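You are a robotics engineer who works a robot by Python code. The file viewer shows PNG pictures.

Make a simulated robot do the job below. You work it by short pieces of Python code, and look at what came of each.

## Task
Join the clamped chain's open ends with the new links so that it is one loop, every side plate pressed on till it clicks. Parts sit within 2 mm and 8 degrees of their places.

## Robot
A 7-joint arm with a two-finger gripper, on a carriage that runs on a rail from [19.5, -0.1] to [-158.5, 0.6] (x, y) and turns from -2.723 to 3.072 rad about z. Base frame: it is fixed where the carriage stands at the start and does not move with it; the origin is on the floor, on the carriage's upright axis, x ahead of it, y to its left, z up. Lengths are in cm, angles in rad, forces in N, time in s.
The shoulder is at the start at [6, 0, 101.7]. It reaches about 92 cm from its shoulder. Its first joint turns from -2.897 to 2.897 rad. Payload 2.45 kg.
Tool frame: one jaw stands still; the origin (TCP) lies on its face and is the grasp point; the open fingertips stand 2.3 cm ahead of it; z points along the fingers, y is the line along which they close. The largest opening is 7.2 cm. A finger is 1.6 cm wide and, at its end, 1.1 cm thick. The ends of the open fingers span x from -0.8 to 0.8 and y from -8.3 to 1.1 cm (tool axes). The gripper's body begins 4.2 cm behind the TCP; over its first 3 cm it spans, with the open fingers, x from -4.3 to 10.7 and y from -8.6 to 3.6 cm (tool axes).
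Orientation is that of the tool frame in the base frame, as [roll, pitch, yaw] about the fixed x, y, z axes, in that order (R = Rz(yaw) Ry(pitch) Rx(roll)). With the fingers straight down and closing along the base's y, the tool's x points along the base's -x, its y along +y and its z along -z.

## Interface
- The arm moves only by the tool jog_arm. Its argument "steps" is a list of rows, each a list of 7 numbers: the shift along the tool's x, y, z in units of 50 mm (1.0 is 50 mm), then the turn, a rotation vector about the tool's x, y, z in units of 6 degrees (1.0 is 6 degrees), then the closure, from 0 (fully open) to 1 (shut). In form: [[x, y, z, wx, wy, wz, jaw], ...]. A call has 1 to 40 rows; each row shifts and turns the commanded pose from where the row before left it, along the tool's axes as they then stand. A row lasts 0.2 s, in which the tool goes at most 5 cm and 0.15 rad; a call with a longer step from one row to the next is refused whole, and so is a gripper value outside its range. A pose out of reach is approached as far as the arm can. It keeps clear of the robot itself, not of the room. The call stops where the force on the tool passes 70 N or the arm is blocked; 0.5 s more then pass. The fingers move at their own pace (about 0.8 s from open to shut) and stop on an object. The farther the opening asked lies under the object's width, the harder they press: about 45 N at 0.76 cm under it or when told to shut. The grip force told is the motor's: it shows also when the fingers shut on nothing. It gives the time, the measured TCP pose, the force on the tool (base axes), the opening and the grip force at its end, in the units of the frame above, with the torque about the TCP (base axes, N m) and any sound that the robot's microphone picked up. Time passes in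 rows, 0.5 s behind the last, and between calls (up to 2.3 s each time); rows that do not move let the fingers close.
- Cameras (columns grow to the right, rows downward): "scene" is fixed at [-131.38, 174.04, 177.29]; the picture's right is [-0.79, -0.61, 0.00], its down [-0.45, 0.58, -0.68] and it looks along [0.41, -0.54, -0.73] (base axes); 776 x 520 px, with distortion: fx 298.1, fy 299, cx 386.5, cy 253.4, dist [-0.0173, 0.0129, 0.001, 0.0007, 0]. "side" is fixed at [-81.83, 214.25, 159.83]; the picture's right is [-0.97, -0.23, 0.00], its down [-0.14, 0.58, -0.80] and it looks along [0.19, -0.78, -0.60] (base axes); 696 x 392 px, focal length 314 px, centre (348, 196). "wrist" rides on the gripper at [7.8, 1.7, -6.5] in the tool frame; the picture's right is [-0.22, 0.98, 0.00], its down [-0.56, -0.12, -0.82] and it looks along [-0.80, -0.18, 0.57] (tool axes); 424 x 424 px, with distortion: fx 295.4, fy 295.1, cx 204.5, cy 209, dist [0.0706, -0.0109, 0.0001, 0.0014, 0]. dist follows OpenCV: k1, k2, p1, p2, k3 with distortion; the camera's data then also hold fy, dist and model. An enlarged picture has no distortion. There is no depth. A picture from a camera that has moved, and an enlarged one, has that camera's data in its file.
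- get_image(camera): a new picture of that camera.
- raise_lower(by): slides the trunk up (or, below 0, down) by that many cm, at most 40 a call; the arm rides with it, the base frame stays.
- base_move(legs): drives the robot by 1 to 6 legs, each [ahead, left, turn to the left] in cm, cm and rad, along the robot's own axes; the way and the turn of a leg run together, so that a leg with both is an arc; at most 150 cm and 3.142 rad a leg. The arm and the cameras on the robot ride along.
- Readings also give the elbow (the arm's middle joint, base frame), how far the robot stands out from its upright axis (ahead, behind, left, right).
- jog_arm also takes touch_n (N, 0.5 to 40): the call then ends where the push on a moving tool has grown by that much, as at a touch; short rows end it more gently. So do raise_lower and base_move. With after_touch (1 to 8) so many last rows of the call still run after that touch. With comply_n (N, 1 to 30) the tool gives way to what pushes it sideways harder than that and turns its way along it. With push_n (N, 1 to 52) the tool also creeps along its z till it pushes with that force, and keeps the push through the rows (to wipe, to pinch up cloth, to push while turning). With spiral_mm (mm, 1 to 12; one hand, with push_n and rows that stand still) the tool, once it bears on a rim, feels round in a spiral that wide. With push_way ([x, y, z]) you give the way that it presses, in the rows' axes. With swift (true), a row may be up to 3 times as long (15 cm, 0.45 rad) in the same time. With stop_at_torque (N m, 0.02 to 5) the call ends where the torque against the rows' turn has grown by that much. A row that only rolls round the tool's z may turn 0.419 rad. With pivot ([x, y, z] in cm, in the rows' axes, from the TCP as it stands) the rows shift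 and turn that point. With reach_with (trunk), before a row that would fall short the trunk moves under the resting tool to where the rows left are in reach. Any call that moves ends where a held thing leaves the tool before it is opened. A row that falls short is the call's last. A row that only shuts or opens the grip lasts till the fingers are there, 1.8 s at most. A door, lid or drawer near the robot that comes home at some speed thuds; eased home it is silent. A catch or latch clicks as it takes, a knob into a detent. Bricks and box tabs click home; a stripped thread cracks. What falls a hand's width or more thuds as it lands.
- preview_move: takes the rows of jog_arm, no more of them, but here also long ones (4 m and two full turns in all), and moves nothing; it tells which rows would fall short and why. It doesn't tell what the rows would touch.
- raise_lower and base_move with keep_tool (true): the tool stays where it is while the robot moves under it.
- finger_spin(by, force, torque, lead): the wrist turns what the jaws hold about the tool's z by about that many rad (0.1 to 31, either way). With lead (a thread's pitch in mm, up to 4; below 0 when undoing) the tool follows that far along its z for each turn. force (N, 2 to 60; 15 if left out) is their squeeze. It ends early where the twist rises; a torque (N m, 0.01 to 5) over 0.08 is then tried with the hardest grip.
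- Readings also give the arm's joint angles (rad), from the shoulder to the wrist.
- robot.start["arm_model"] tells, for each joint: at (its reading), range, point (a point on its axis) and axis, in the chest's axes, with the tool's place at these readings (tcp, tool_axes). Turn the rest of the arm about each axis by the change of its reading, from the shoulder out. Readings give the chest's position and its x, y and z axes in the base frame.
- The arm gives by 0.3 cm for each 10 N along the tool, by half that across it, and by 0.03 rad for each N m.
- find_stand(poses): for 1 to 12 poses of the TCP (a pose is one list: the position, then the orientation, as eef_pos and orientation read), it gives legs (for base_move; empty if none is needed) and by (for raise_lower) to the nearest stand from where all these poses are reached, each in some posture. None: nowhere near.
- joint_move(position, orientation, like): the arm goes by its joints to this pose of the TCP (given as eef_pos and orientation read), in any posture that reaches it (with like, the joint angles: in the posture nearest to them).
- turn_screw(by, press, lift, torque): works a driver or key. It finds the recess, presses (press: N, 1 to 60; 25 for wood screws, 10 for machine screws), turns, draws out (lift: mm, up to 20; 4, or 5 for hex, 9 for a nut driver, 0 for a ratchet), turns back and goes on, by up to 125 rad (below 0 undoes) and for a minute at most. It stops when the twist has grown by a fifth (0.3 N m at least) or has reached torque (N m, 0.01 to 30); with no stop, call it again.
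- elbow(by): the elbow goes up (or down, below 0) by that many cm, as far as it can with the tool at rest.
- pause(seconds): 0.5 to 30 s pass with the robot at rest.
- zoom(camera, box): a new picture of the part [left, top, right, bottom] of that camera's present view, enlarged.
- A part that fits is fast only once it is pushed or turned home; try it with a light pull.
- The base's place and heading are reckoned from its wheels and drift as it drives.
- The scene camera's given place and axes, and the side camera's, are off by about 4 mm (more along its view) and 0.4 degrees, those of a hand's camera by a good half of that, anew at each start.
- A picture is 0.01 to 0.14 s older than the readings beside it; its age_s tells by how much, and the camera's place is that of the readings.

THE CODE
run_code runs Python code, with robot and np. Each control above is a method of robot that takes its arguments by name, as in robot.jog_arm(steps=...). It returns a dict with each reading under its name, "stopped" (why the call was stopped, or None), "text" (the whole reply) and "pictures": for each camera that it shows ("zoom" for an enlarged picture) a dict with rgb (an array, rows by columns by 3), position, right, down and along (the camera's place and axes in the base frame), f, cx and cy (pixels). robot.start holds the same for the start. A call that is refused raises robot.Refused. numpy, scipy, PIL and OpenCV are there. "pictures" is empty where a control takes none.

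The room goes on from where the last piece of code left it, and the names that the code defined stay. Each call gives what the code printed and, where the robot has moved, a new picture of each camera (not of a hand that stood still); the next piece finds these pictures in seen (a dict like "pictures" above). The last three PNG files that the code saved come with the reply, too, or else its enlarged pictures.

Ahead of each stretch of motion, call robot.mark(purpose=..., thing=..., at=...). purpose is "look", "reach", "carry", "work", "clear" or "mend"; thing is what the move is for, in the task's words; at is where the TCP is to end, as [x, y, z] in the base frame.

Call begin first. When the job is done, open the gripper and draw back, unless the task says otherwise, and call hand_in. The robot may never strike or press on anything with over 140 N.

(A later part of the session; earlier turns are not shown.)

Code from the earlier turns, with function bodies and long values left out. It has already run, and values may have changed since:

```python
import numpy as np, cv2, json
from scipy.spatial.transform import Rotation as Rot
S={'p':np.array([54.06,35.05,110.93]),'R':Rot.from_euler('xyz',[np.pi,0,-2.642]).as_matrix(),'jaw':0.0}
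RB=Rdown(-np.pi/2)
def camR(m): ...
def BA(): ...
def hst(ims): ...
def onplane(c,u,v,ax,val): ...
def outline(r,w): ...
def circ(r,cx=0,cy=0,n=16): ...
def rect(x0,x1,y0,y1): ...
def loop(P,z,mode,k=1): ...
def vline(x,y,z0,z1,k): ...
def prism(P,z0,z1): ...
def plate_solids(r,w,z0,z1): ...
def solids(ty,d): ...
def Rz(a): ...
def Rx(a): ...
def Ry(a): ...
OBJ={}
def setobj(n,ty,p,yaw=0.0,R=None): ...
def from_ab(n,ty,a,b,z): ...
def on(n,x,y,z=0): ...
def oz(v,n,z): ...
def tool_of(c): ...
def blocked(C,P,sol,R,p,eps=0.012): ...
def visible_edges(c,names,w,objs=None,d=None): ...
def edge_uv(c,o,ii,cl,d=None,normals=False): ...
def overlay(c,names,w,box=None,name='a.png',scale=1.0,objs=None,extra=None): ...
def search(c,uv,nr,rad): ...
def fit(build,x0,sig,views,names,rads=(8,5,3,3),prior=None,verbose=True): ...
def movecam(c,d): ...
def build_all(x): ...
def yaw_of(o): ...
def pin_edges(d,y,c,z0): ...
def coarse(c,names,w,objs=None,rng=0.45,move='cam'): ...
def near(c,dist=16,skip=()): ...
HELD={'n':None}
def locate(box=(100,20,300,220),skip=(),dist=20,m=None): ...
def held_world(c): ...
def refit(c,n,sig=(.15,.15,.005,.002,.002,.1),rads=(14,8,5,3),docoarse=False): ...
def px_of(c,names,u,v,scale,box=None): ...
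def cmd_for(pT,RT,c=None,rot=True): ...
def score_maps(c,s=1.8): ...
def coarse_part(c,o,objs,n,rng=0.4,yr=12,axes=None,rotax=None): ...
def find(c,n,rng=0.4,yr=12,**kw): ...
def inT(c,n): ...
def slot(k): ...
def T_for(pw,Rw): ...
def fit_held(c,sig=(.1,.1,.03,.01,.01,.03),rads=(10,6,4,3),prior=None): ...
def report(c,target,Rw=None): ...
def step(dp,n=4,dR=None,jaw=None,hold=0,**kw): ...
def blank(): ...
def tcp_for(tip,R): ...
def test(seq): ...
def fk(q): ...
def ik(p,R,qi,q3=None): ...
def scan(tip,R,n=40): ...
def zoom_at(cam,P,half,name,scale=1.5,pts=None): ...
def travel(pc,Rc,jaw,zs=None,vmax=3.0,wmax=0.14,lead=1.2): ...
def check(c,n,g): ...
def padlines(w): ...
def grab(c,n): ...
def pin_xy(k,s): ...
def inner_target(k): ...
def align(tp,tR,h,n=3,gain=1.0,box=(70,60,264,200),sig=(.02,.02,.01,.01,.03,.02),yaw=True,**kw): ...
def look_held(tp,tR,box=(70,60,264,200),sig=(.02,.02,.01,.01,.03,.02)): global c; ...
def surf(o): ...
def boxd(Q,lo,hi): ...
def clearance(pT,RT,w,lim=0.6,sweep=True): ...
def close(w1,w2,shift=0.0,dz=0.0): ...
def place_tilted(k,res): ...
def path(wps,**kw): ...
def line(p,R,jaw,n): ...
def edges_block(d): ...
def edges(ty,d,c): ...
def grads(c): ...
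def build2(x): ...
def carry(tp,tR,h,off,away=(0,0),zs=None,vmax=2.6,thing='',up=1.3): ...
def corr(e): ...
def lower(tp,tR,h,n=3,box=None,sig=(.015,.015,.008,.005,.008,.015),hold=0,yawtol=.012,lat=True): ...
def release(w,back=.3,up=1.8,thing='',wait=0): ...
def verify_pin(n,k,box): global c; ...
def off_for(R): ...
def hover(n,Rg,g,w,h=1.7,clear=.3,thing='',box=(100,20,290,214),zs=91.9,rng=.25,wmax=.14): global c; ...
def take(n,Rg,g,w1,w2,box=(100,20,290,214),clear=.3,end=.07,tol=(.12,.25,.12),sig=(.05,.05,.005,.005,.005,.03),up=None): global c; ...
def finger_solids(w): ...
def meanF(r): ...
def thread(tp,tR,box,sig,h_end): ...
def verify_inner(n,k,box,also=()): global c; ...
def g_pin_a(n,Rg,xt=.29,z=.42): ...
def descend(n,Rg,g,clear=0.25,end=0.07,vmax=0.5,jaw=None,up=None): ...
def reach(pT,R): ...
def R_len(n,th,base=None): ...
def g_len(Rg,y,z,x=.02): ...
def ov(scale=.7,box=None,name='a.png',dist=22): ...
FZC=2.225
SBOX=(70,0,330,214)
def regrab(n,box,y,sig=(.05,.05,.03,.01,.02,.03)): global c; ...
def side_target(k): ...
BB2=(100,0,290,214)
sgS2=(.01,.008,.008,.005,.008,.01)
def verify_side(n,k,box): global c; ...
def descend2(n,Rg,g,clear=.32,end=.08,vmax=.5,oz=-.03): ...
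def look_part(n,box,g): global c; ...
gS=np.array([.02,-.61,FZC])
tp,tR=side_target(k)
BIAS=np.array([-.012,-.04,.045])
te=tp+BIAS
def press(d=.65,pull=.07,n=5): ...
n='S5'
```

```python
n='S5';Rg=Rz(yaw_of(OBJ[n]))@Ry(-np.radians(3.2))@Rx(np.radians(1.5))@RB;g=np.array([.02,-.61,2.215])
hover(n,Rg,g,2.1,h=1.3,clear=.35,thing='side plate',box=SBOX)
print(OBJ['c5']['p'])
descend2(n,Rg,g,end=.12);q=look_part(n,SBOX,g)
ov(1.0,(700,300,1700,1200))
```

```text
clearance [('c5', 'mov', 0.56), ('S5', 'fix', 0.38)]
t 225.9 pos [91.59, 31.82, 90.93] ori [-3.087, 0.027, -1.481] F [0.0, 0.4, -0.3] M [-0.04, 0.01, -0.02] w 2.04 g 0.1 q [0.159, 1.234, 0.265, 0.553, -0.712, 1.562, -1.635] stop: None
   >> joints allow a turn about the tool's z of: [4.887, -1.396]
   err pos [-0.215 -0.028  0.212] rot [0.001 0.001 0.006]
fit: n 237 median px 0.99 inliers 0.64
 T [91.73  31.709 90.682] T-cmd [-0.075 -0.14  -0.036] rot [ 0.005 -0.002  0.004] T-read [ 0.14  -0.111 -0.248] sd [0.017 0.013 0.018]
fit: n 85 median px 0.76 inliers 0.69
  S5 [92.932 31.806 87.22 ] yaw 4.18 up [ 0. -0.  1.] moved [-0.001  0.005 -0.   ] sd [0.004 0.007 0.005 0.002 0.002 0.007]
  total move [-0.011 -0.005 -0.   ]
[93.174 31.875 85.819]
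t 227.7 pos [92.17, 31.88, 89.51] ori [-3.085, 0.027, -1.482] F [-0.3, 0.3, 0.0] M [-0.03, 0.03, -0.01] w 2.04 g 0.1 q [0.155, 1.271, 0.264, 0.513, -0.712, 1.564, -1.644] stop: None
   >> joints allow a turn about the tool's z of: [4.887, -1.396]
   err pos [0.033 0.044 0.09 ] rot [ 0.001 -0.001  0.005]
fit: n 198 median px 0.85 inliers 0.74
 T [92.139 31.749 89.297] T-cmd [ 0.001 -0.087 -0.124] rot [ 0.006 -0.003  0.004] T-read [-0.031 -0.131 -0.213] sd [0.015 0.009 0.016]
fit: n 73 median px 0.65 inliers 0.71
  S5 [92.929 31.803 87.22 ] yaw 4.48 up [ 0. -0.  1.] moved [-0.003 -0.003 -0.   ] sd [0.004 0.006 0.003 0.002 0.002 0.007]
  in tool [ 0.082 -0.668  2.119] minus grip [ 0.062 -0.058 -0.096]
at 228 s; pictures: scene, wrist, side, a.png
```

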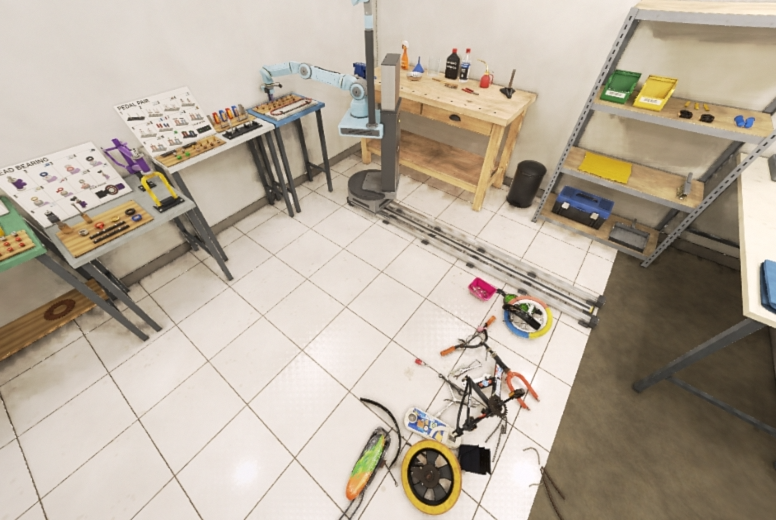

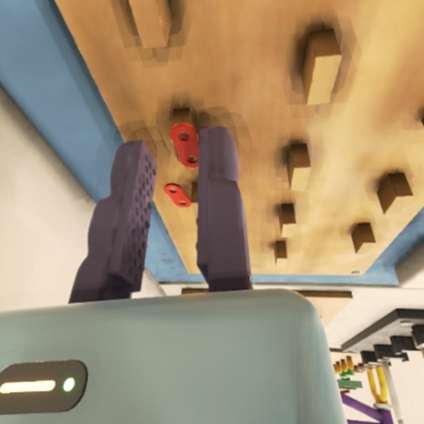

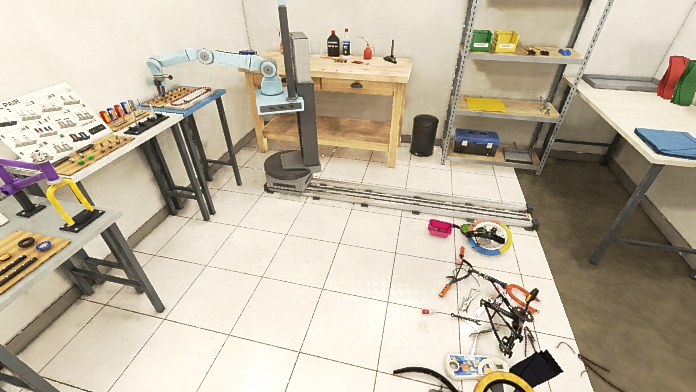

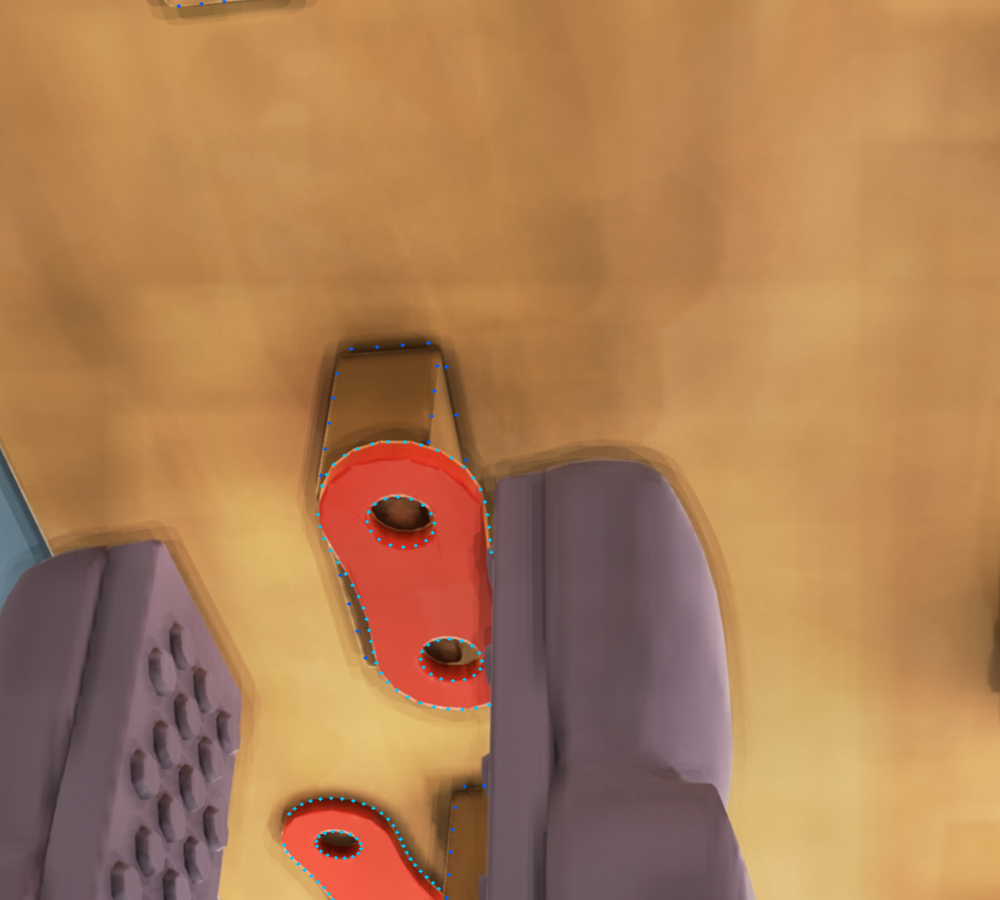

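```python
step([.27,.02,.055],n=3)
OBJ[n]['p']=OBJ[n]['p']+[.2,.015,0]
c=locate(SBOX,skip=(n,));find(c,n,rng=.15,yr=4);q,Rr=check(c,n,g)
ov(1.0,(700,300,1700,1200))
```

```text
t 228.6 pos [92.2, 31.97, 89.53] ori [-3.085, 0.027, -1.482] F [-0.5, 1.0, 0.2] M [-0.04, 0.01, 0.0] w 2.04 g 0.1 q [0.148, 1.293, 0.257, 0.457, -0.721, 1.604, -1.67] stop: None
   >> joints allow a turn about the tool's z of: [4.887, -1.396]
   err pos [-0.207  0.114  0.055] rot [ 0.001 -0.001  0.005]
fit: n 195 median px 0.83 inliers 0.72
 T [92.382 31.773 89.378] T-cmd [-0.025 -0.082 -0.097] rot [ 0.006 -0.002  0.003] T-read [ 0.182 -0.197 -0.152] sd [0.015 0.009 0.016]
fit: n 70 median px 0.94 inliers 0.73
  S5 [93.156 31.825 87.22 ] yaw 5.81 up [ 0. -0.  1.] moved [-0.003 -0.003 -0.   ] sd [0.005 0.007 0.005 0.002 0.002 0.008]
  total move [ 0.027  0.007 -0.   ]
  in tool [ 0.085 -0.648  2.199] minus grip [ 0.065 -0.038 -0.016]
at 229 s; pictures: scene, wrist, side, a.png
```

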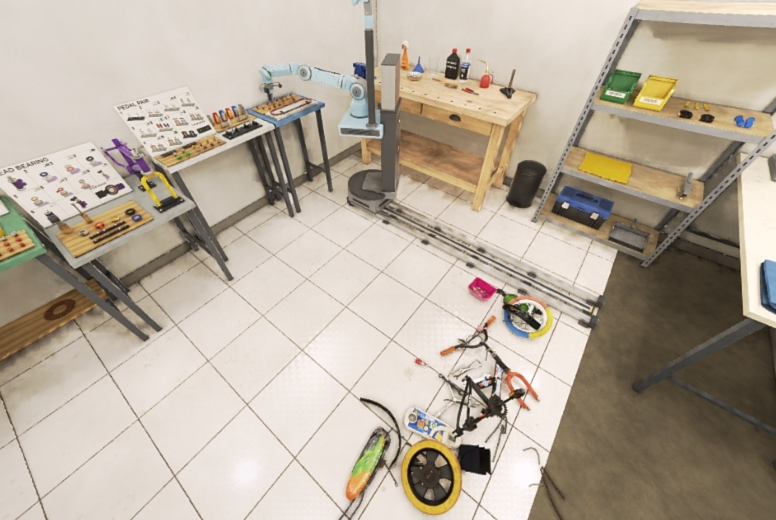

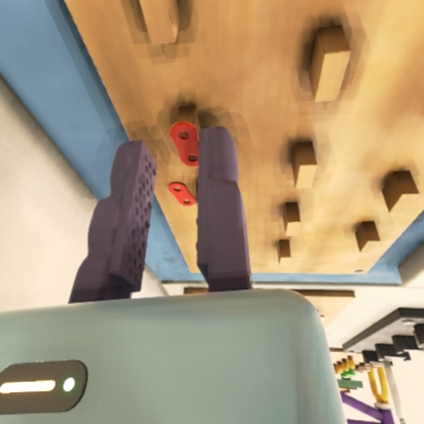

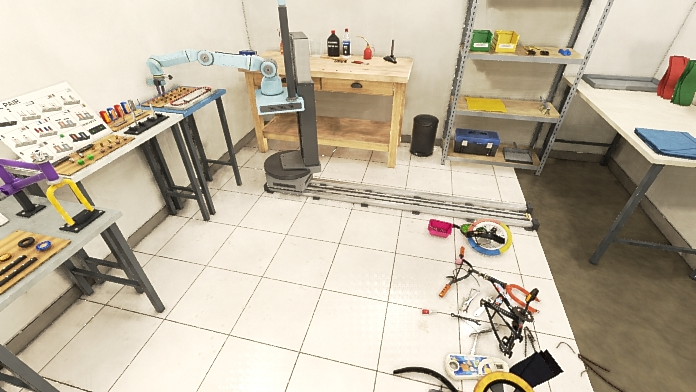

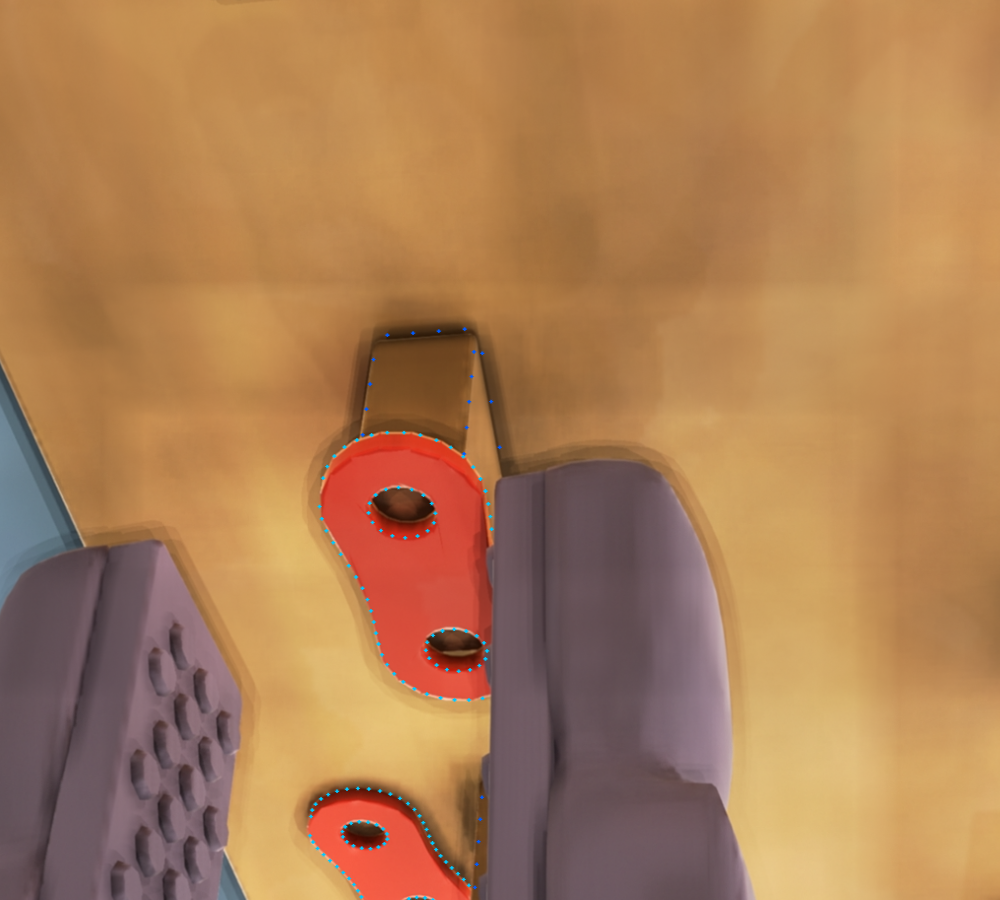

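```python
refit(c,'S6',sig=(.05,.05,.003,.002,.002,.04),rads=(6,4,3))
close(1.35,.25)
regrab(n,SBOX,-.625,sig=(.05,.03,.012,.01,.05,.03))
print(Rot.from_matrix(HELD['R']@RB.T@np.diag([1,1,1])).as_rotvec(), OBJ[n]['R'][:,2])
k=2;tp,tR=side_target(k);te=tp+BIAS
OFFB=np.array([.0,-.24,-.03])
carry(te,tR,.28+.5,OFFB,thing='side plate')
e,w=look_held(te,tR,BB2,(.025,.012,.025,.03,.02,.015));ov(.9)
```

```text
fit: n 85 median px 0.7 inliers 0.84
  S6 [94.565 36.978 85.819] yaw 13.65 up [0. 0. 1.] moved [ 0.005 -0.002 -0.   ] sd [0.006 0.008 0.003 0.002 0.002 0.01 ]
t 229.8 pos [92.19, 31.97, 89.54] ori [-3.085, 0.027, -1.482] F [0.3, -0.4, 0.3] M [0.0, 0.03, -0.02] w 0.98 g 28.4 q [0.148, 1.293, 0.257, 0.457, -0.721, 1.604, -1.67] stop: None
   >> mean force: [-0.12, -0.19, 0.04]
   >> joints allow a turn about the tool's z of: [4.887, -1.396]
   err pos [-0.217  0.114  0.065] rot [ 0.001 -0.001  0.005]
fit: n 149 median px 0.86 inliers 0.69
 T [92.375 31.773 89.389] T-cmd [-0.033 -0.083 -0.087] rot [ 0.005 -0.001  0.004] T-read [ 0.185 -0.197 -0.151] sd [0.016 0.01  0.017]
fit: n 48 median px 1.06 inliers 0.63
  S5 [93.121 31.856 87.218] yaw 5.02 up [-0.002 -0.002  1.   ] moved [-0.004 -0.006  0.   ] sd [0.01  0.012 0.011 0.007 0.032 0.011]
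  total move [-0.004  0.034  0.   ]
  in tool [ 0.05  -0.624  2.21 ] minus grip [ 0.03  -0.014 -0.005]
[-0.056  0.029 -0.001] [-0.002 -0.002  1.   ]
t 232.9 pos [66.25, 25.96, 90.86] ori [-3.086, 0.029, -1.575] F [0.9, -0.4, -0.1] M [0.01, -0.01, -0.01] w 0.98 g 28.8 q [0.234, 0.597, 0.323, 1.972, -0.517, 0.651, -0.913] stop: None
   >> joints allow a turn about the tool's z of: [6.283, -2.443]
   err pos [-0.19  -0.039  0.075] rot [0.    0.    0.001]
fit: n 275 median px 0.86 inliers 0.71
 T [66.401 25.794 90.659] T-cmd [-0.039 -0.205 -0.127] rot [-0.001 -0.005  0.003] T-read [ 0.151 -0.166 -0.201] sd [0.025 0.019 0.026]
fit: n 50 median px 0.5 inliers 0.85
  held [ 0.056 -0.619  2.222] d [0.006 0.005 0.012 0.005 0.003 0.001] sd [0.015 0.007 0.017 0.022 0.007 0.007]
  PART-TARGET [-0.033  0.03   0.674] rot deg [-0.201 -0.524  0.114]
at 233 s; pictures: scene, wrist, side, a.png
```

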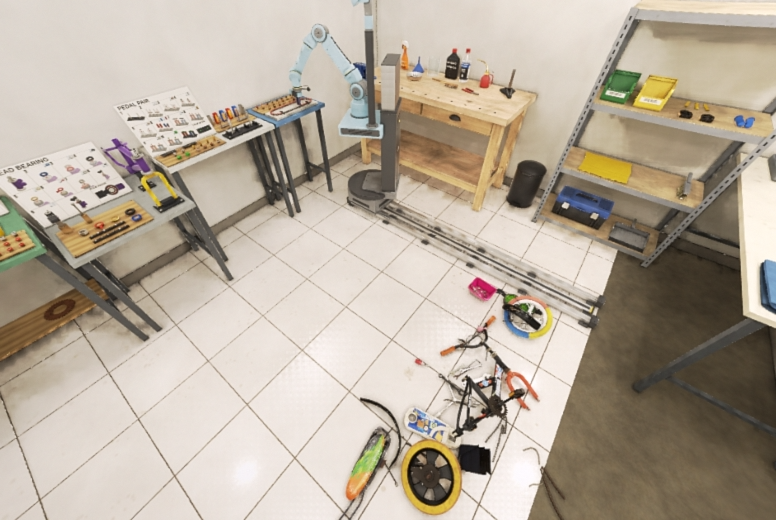

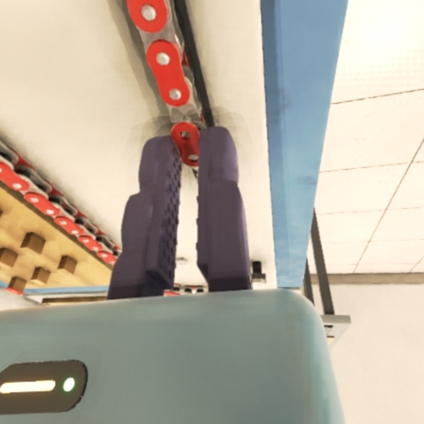

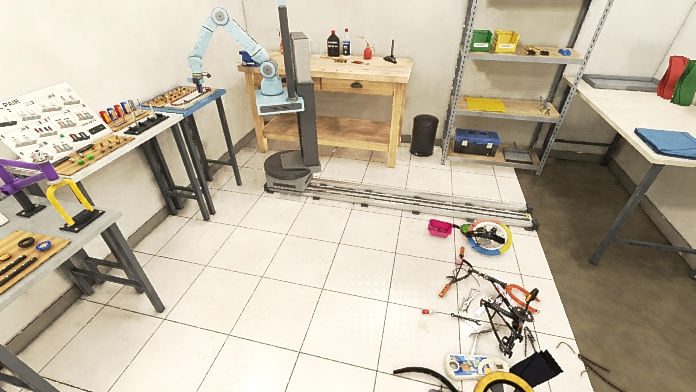

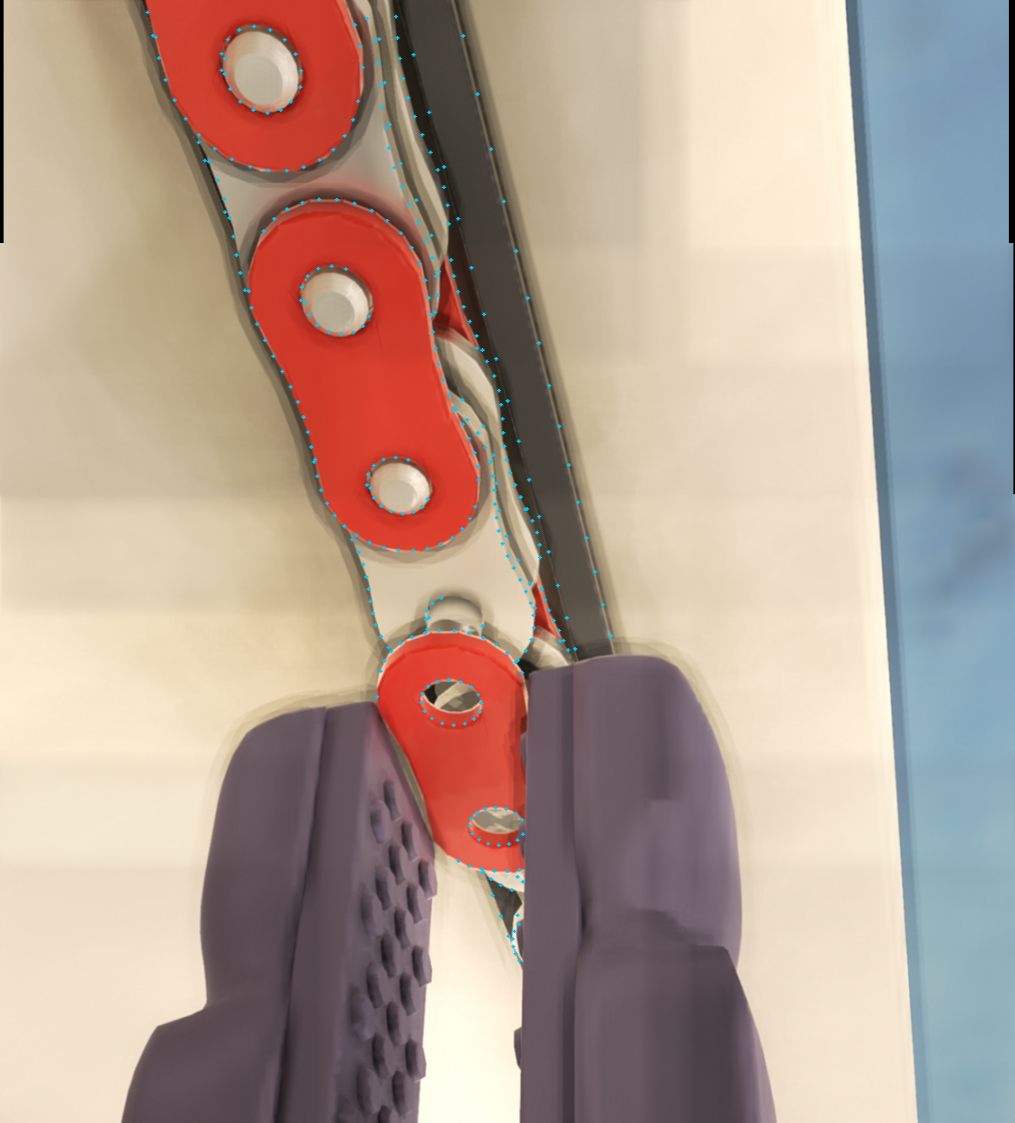

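```python
e,w=lower(te,tR,.28+.09,n=3,box=BB2,sig=sgS2)
e,w=lower(te,tR,.08,n=4,box=BB2,sig=sgS2,hold=2);ov(1.5,(850,450,1450,1100))
```

```text
PART-TARGET [-0.033  0.03   0.674] rot deg [-0.201 -0.524  0.114]
t 233.7 pos [66.4, 25.93, 90.54] ori [-3.086, 0.029, -1.575] F [-0.7, -0.8, -0.5] M [-0.01, -0.04, -0.03] w 0.98 g 28.7 q [0.234, 0.6, 0.321, 1.972, -0.517, 0.646, -0.909] stop: None
   >> joints allow a turn about the tool's z of: [6.283, -2.443]
   err pos [-0.055 -0.056  0.059] rot [0.    0.    0.001]
fit: n 273 median px 0.82 inliers 0.7
 T [66.4   25.775 90.444] T-cmd [-0.055 -0.211 -0.037] rot [-0.002 -0.005  0.002] T-read [-0.    -0.155 -0.096] sd [0.024 0.018 0.025]
fit: n 51 median px 0.5 inliers 0.87
  held [ 0.057 -0.619  2.223] d [0.    0.001 0.001 0.    0.    0.   ] sd [0.006 0.004 0.007 0.005 0.005 0.006]
  PART-TARGET [-0.034  0.006  0.46 ] rot deg [-0.295 -0.548  0.07 ]
  PART-TARGET [-0.034  0.006  0.46 ] rot deg [-0.295 -0.548  0.07 ]
t 234.9 pos [66.41, 25.99, 90.06] ori [-3.087, 0.031, -1.572] F [0.6, -0.1, 0.0] M [0.02, 0.0, 0.0] w 0.98 g 28.8 q [0.232, 0.607, 0.316, 1.974, -0.518, 0.635, -0.904] stop: None
   >> mean force: [-0.21, 0.02, 0.64]
   >> joints allow a turn about the tool's z of: [6.283, -2.443]
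   err pos [-0.06   0.007 -0.041] rot [0.002 0.001 0.004]
fit: n 270 median px 0.86 inliers 0.68
 T [66.435 25.727 90.091] T-cmd [-0.035 -0.256 -0.01 ] rot [-0.001 -0.004  0.002] T-read [ 0.025 -0.263  0.031] sd [0.023 0.018 0.024]
fit: n 51 median px 0.79 inliers 0.85
  held [ 0.053 -0.619  2.22 ] d [-0.004  0.    -0.003  0.    -0.002 -0.001] sd [0.007 0.005 0.007 0.005 0.005 0.007]
  PART-TARGET [-0.001 -0.036  0.109] rot deg [-0.112 -0.517  0.132]
at 235 s; pictures: scene, wrist, side, a.png
```

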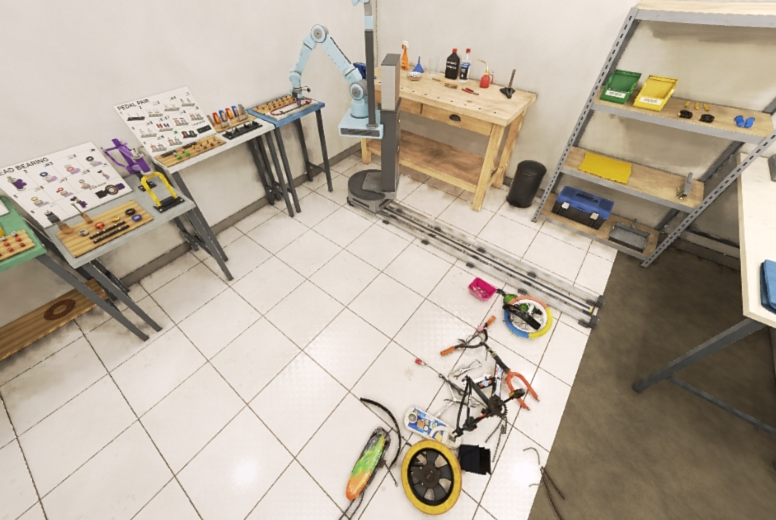

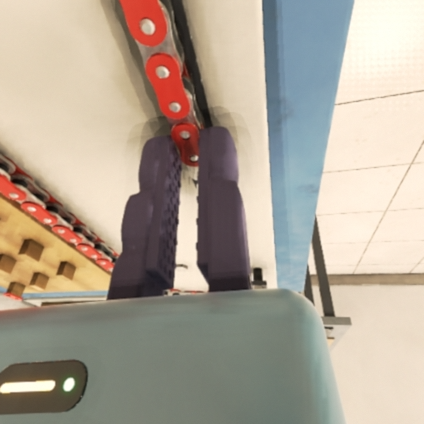

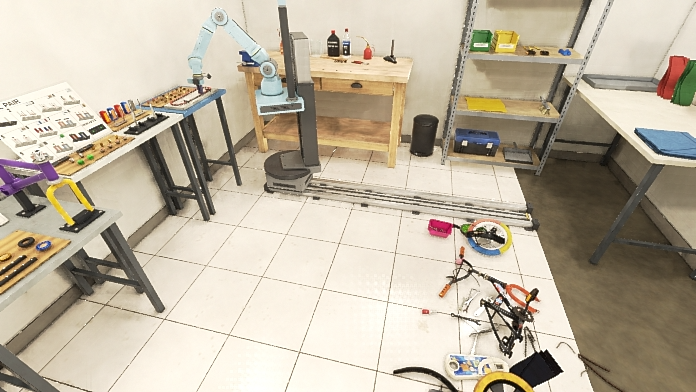

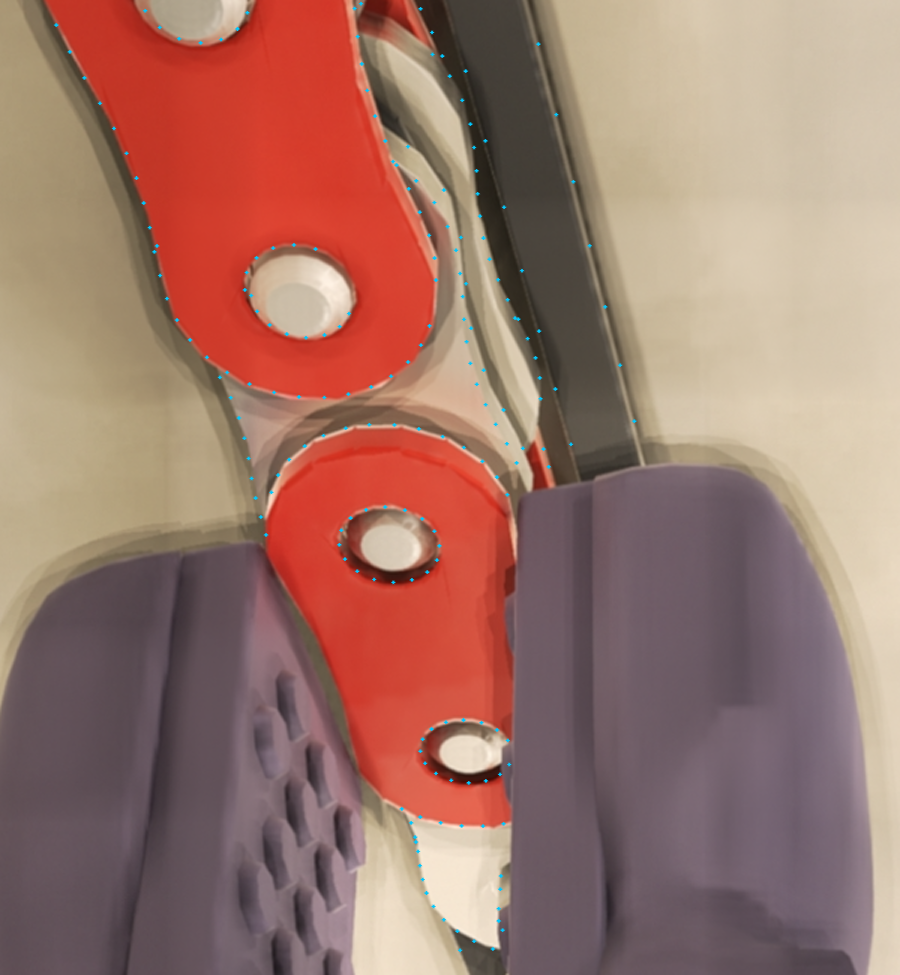

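```python
print(press(.65,.07))
e,w=look_held(te,tR,BB2,(.02,.01,.03,.01,.02,.01));ov(1.5,(850,450,1450,1100))
```

```text
t 236.2 pos [66.22, 25.81, 89.96] ori [-3.079, 0.028, -1.573] F [-1.3, -0.9, 14.7] M [-0.06, 0.05, -0.02] w 0.98 g 28.0 q [0.227, 0.611, 0.312, 1.976, -0.52, 0.625, -0.897] stop: None
   >> joints allow a turn about the tool's z of: [6.283, -2.618]
   >> heard: snap
   err pos [-0.25  -0.173  0.509] rot [-0.001 -0.007  0.002]
t 237.3 pos [66.29, 25.89, 90.18] ori [-3.086, 0.027, -1.574] F [0.4, 0.4, -1.0] M [0.0, 0.02, -0.01] w 0.98 g 28.9 q [0.232, 0.607, 0.316, 1.974, -0.518, 0.635, -0.904] stop: None
   >> mean force: [0.32, -0.46, -0.56]
   >> joints allow a turn about the tool's z of: [6.283, -2.443]
   err pos [-0.18  -0.093  0.009] rot [-0.002  0.     0.002]
True
fit: n 255 median px 0.99 inliers 0.61
 T [66.451 25.776 89.996] T-cmd [-0.019 -0.207 -0.176] rot [-0.004 -0.003  0.004] T-read [ 0.161 -0.114 -0.184] sd [0.023 0.017 0.024]
fit: n 38 median px 0.31 inliers 0.95
  held [ 0.052 -0.618  2.219] d [-0.001  0.001 -0.     0.    -0.001 -0.001] sd [0.015 0.006 0.017 0.01  0.007 0.007]
  PART-TARGET [0.011 0.008 0.012] rot deg [-0.224 -0.421  0.29 ]
at 237 s; pictures: scene, wrist, side, a.png
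```

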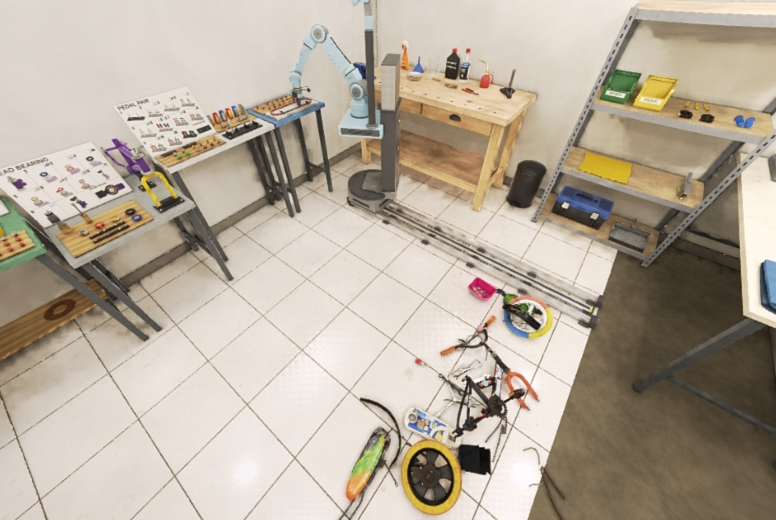

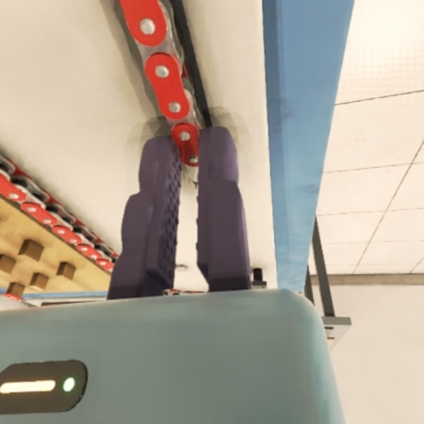

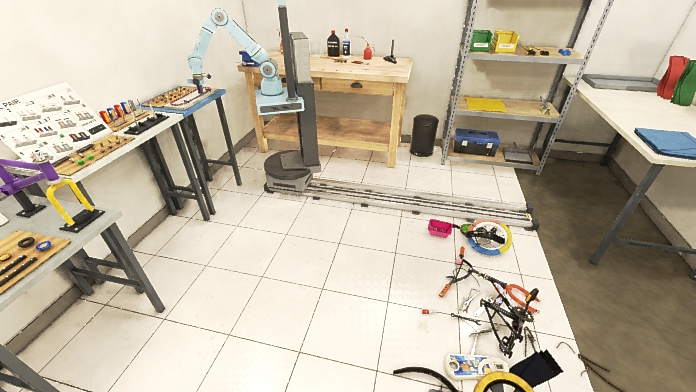

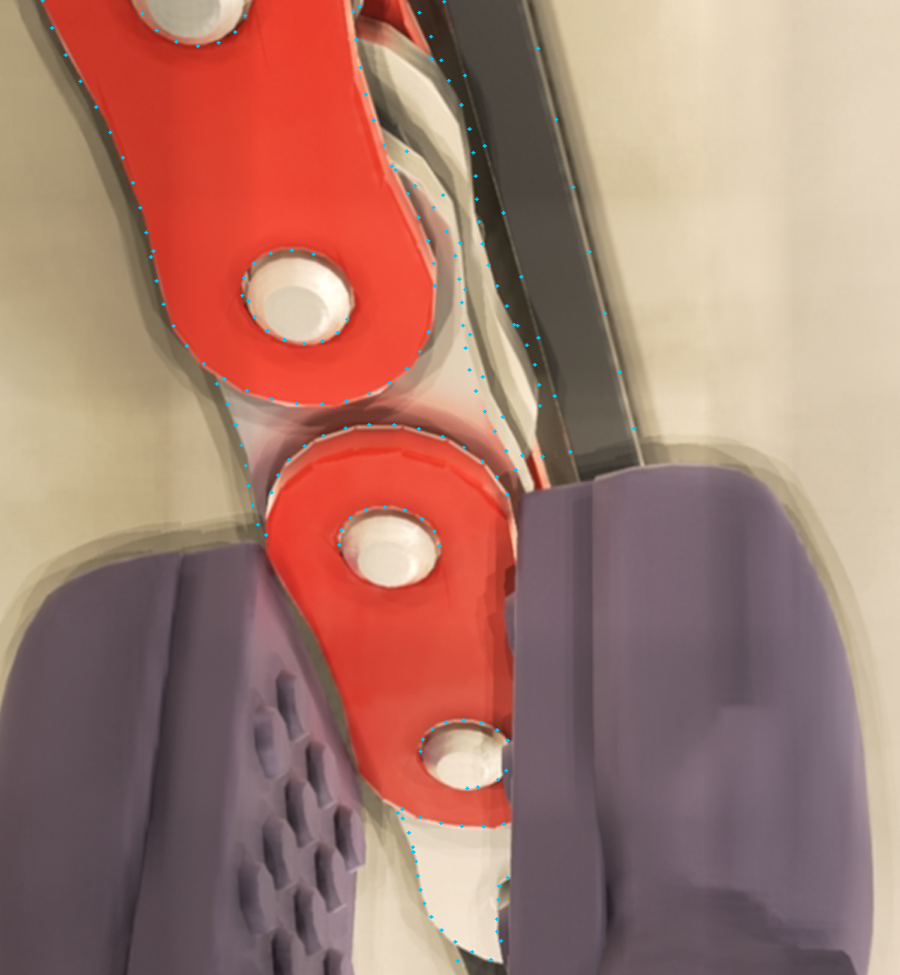

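```python
release(1.8,.25,1.6,'side plate')
verify_side('S5',2,BB2);ov(1.0,(750,0,1550,1000),name='b.png')
n='S4';Rg=R_len(n,0);g=np.array([.02,-1.25,FZC])
hover(n,Rg,g,3.05,h=1.9,clear=.33,thing='side plate',box=(0,40,360,215))
ov(.7);check(c,n,g)
```

```text
t 239.1 pos [66.05, 25.85, 91.67] ori [-3.086, 0.027, -1.574] F [-1.5, 0.4, 0.1] M [0.02, 0.0, 0.0] w 1.74 g 0.0 q [0.243, 0.576, 0.332, 1.974, -0.511, 0.674, -0.927] stop: None
   >> joints allow a turn about the tool's z of: [6.283, -2.443]
   err pos [-0.171 -0.135 -0.087] rot [-0.002  0.     0.002]
fit: n 308 median px 0.84 inliers 0.72
 T [66.146 25.707 91.682] T-cmd [-0.075 -0.278 -0.075] rot [-0.    -0.007  0.004] T-read [ 0.096 -0.143  0.012] sd [0.027 0.019 0.03 ]
fit: n 55 median px 0.54 inliers 0.82
  S5 [67.212 25.808 87.768] yaw 0.07 up [-0.001 -0.003  1.   ] moved [ 0.013 -0.001 -0.02 ] sd [0.006 0.008 0.012 0.008 0.022 0.007]
  plate bottom over the floor 0.94 off its pins [ 0.013 -0.001]
clearance [('S4', 'fix', 0.37), ('S4', 'mov', 0.38)]
t 242.4 pos [90.34, 26.01, 89.93] ori [3.141, 0.003, 3.018] F [0.2, 0.2, 0.2] M [0.01, 0.01, 0.0] w 3.07 g 0.1 q [0.122, 1.119, -0.106, 0.812, -0.311, 1.44, 0.002] stop: None
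   >> joints allow a turn about the tool's z of: [3.491, -3.142]
   err pos [-0.163 -0.122 -0.044] rot [ 0.    -0.003  0.   ]
fit: n 183 median px 0.79 inliers 0.64
 T [90.629 26.147 89.975] T-cmd [0.126 0.016 0.001] rot [-0.005  0.004  0.001] T-read [0.289 0.137 0.045] sd [0.016 0.017 0.015]
fit: n 88 median px 0.67 inliers 0.88
  S4 [90.513 24.604 85.82 ] yaw -7.13 up [-0.  0.  1.] moved [ 0.004 -0.006  0.001] sd [0.005 0.005 0.005 0.002 0.002 0.006]
  total move [ 0.014 -0.016  0.001]
  in tool [-0.089 -1.524  4.164] minus grip [-0.109 -0.274  1.939]
at 242 s; pictures: scene, wrist, side, b.png, a.png
```

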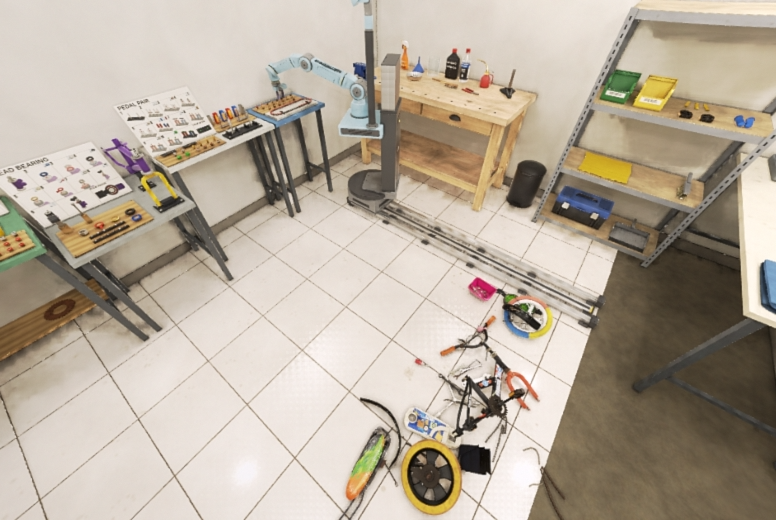

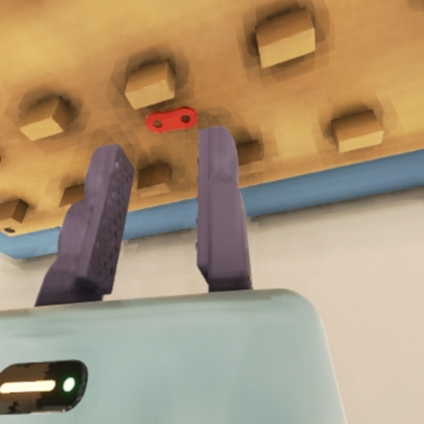

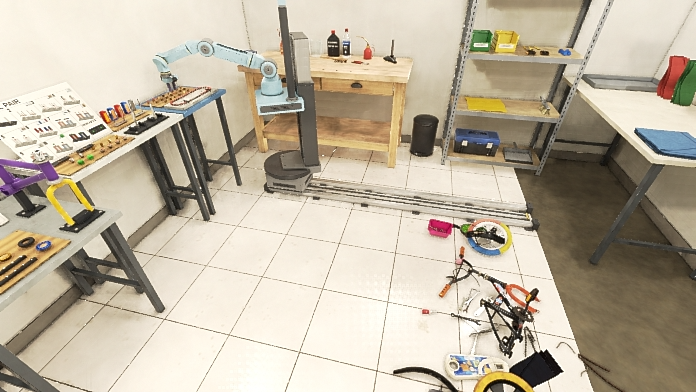

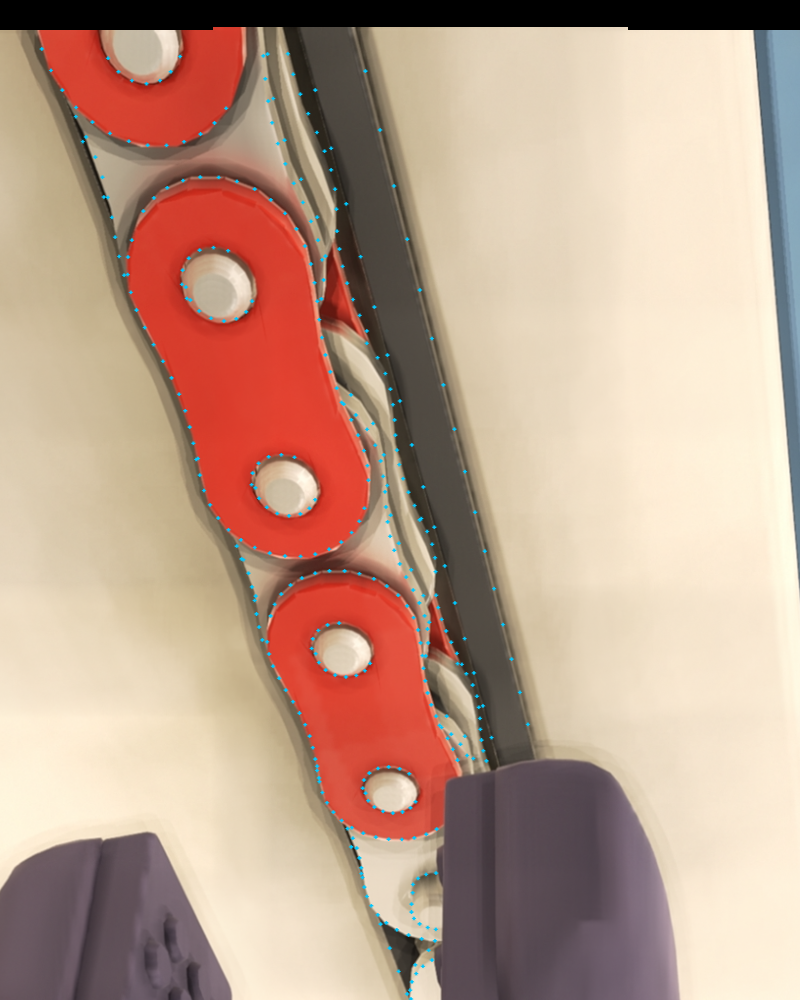

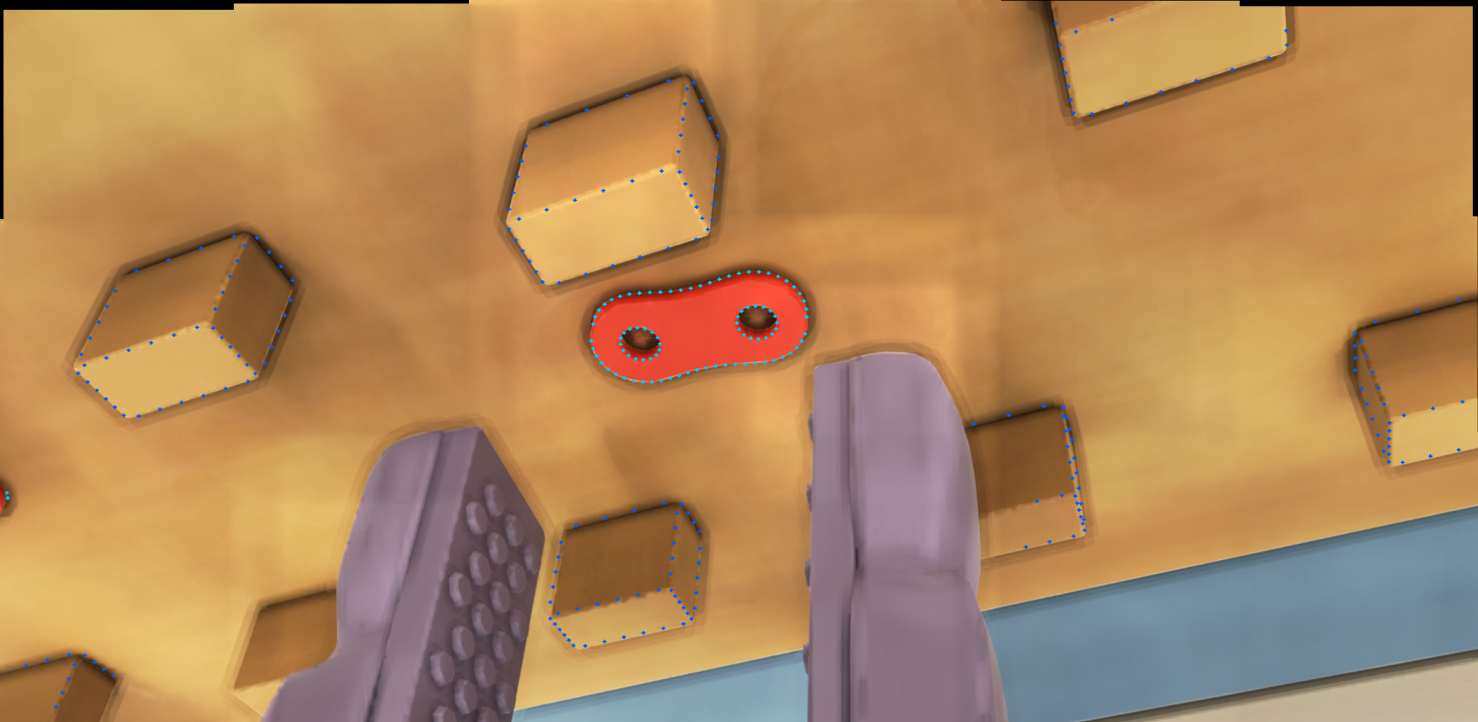

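```python
WB=(0,40,360,215)
g=np.array([.02,-1.25,FZC-.03])
descend2(n,Rg,g,clear=.33,end=.08,oz=-.05);q=look_part(n,WB,g)
ov(1.2,(600,500,1500,1150))
```

```text
t 244.4 pos [90.43, 26.06, 88.1] ori [3.14, 0.003, 3.02] F [-0.6, -0.5, 0.4] M [-0.01, 0.04, -0.02] w 3.07 g 0.1 q [0.126, 1.14, -0.103, 0.826, -0.295, 1.396, 0.016] stop: None
   >> joints allow a turn about the tool's z of: [3.491, -3.316]
   err pos [-0.145  0.125  0.048] rot [ 0.001 -0.003  0.002]
fit: n 174 median px 0.84 inliers 0.62
 T [90.671 26.043 88.08 ] T-cmd [0.096 0.108 0.028] rot [-0.003  0.003  0.002] T-read [ 0.241 -0.017 -0.02 ] sd [0.015 0.013 0.014]
fit: n 85 median px 0.67 inliers 0.74
  S4 [90.513 24.597 85.82 ] yaw -7.12 up [-0.  0.  1.] moved [ 0.    -0.006  0.   ] sd [0.005 0.005 0.003 0.002 0.002 0.007]
  in tool [-0.025 -1.446  2.265] minus grip [-0.045 -0.196  0.07 ]
at 244 s; pictures: scene, wrist, side, a.png
```

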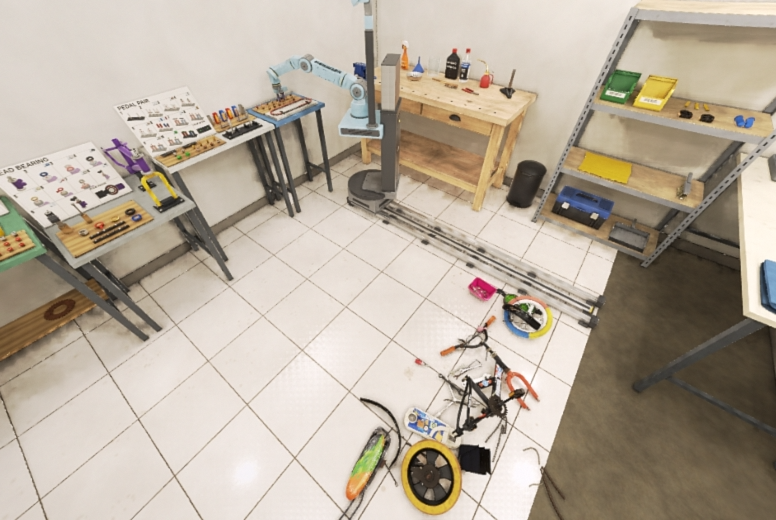

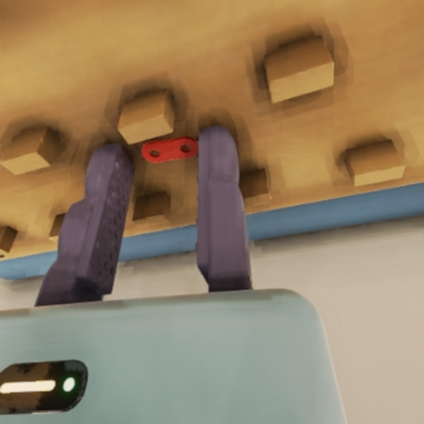

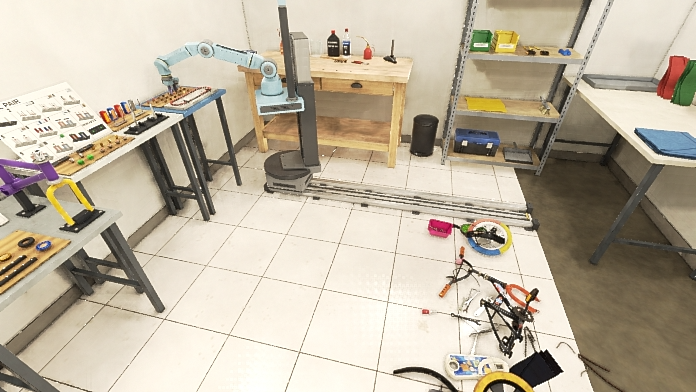

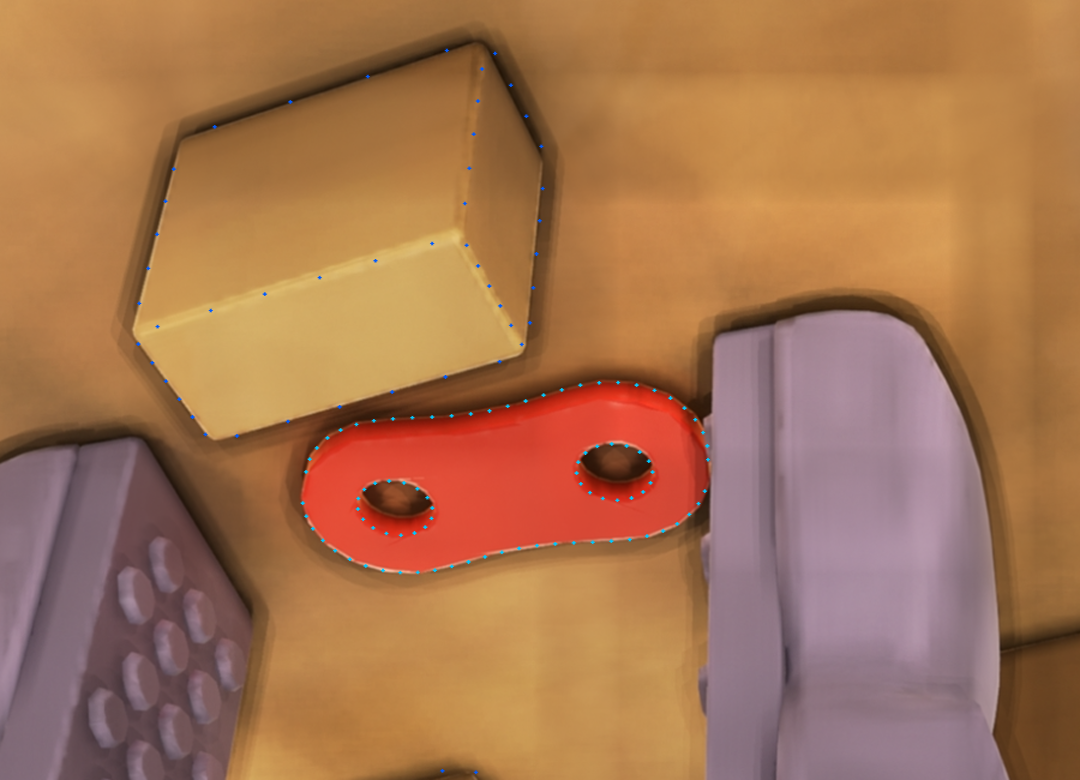

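```python
close(2.65,1.85,shift=.07,dz=-.03)
regrab(n,WB,-1.25,sig=(.08,.05,.01,.005,.01,.05))
ov(1.2,(600,500,1500,1150))
```

```text
t 245.9 pos [90.38, 25.82, 88.13] ori [3.141, 0.005, 3.02] F [0.2, 0.4, 2.3] M [-0.03, 0.03, -0.01] w 2.22 g 21.6 q [0.126, 1.138, -0.103, 0.827, -0.295, 1.395, 0.016] stop: None
   >> mean force: [0.43, 0.11, 0.98]
   >> joints allow a turn about the tool's z of: [3.491, -3.316]
   err pos [-0.186 -0.046  0.108] rot [-0.    -0.005  0.002]
fit: n 171 median px 0.75 inliers 0.6
 T [90.674 25.958 88.069] T-cmd [0.108 0.092 0.048] rot [-0.005  0.004  0.003] T-read [ 0.294  0.138 -0.061] sd [0.015 0.013 0.014]
fit: n 69 median px 0.91 inliers 0.64
  S4 [90.568 24.671 85.821] yaw -6.61 up [-0.005  0.001  1.   ] moved [0.002 0.007 0.001] sd [0.009 0.008 0.01  0.005 0.008 0.009]
  total move [ 0.042 -0.033  0.001]
  in tool [-0.058 -1.278  2.256] minus grip [-0.078 -0.028  0.061]
at 246 s; pictures: scene, wrist, side, a.png
```

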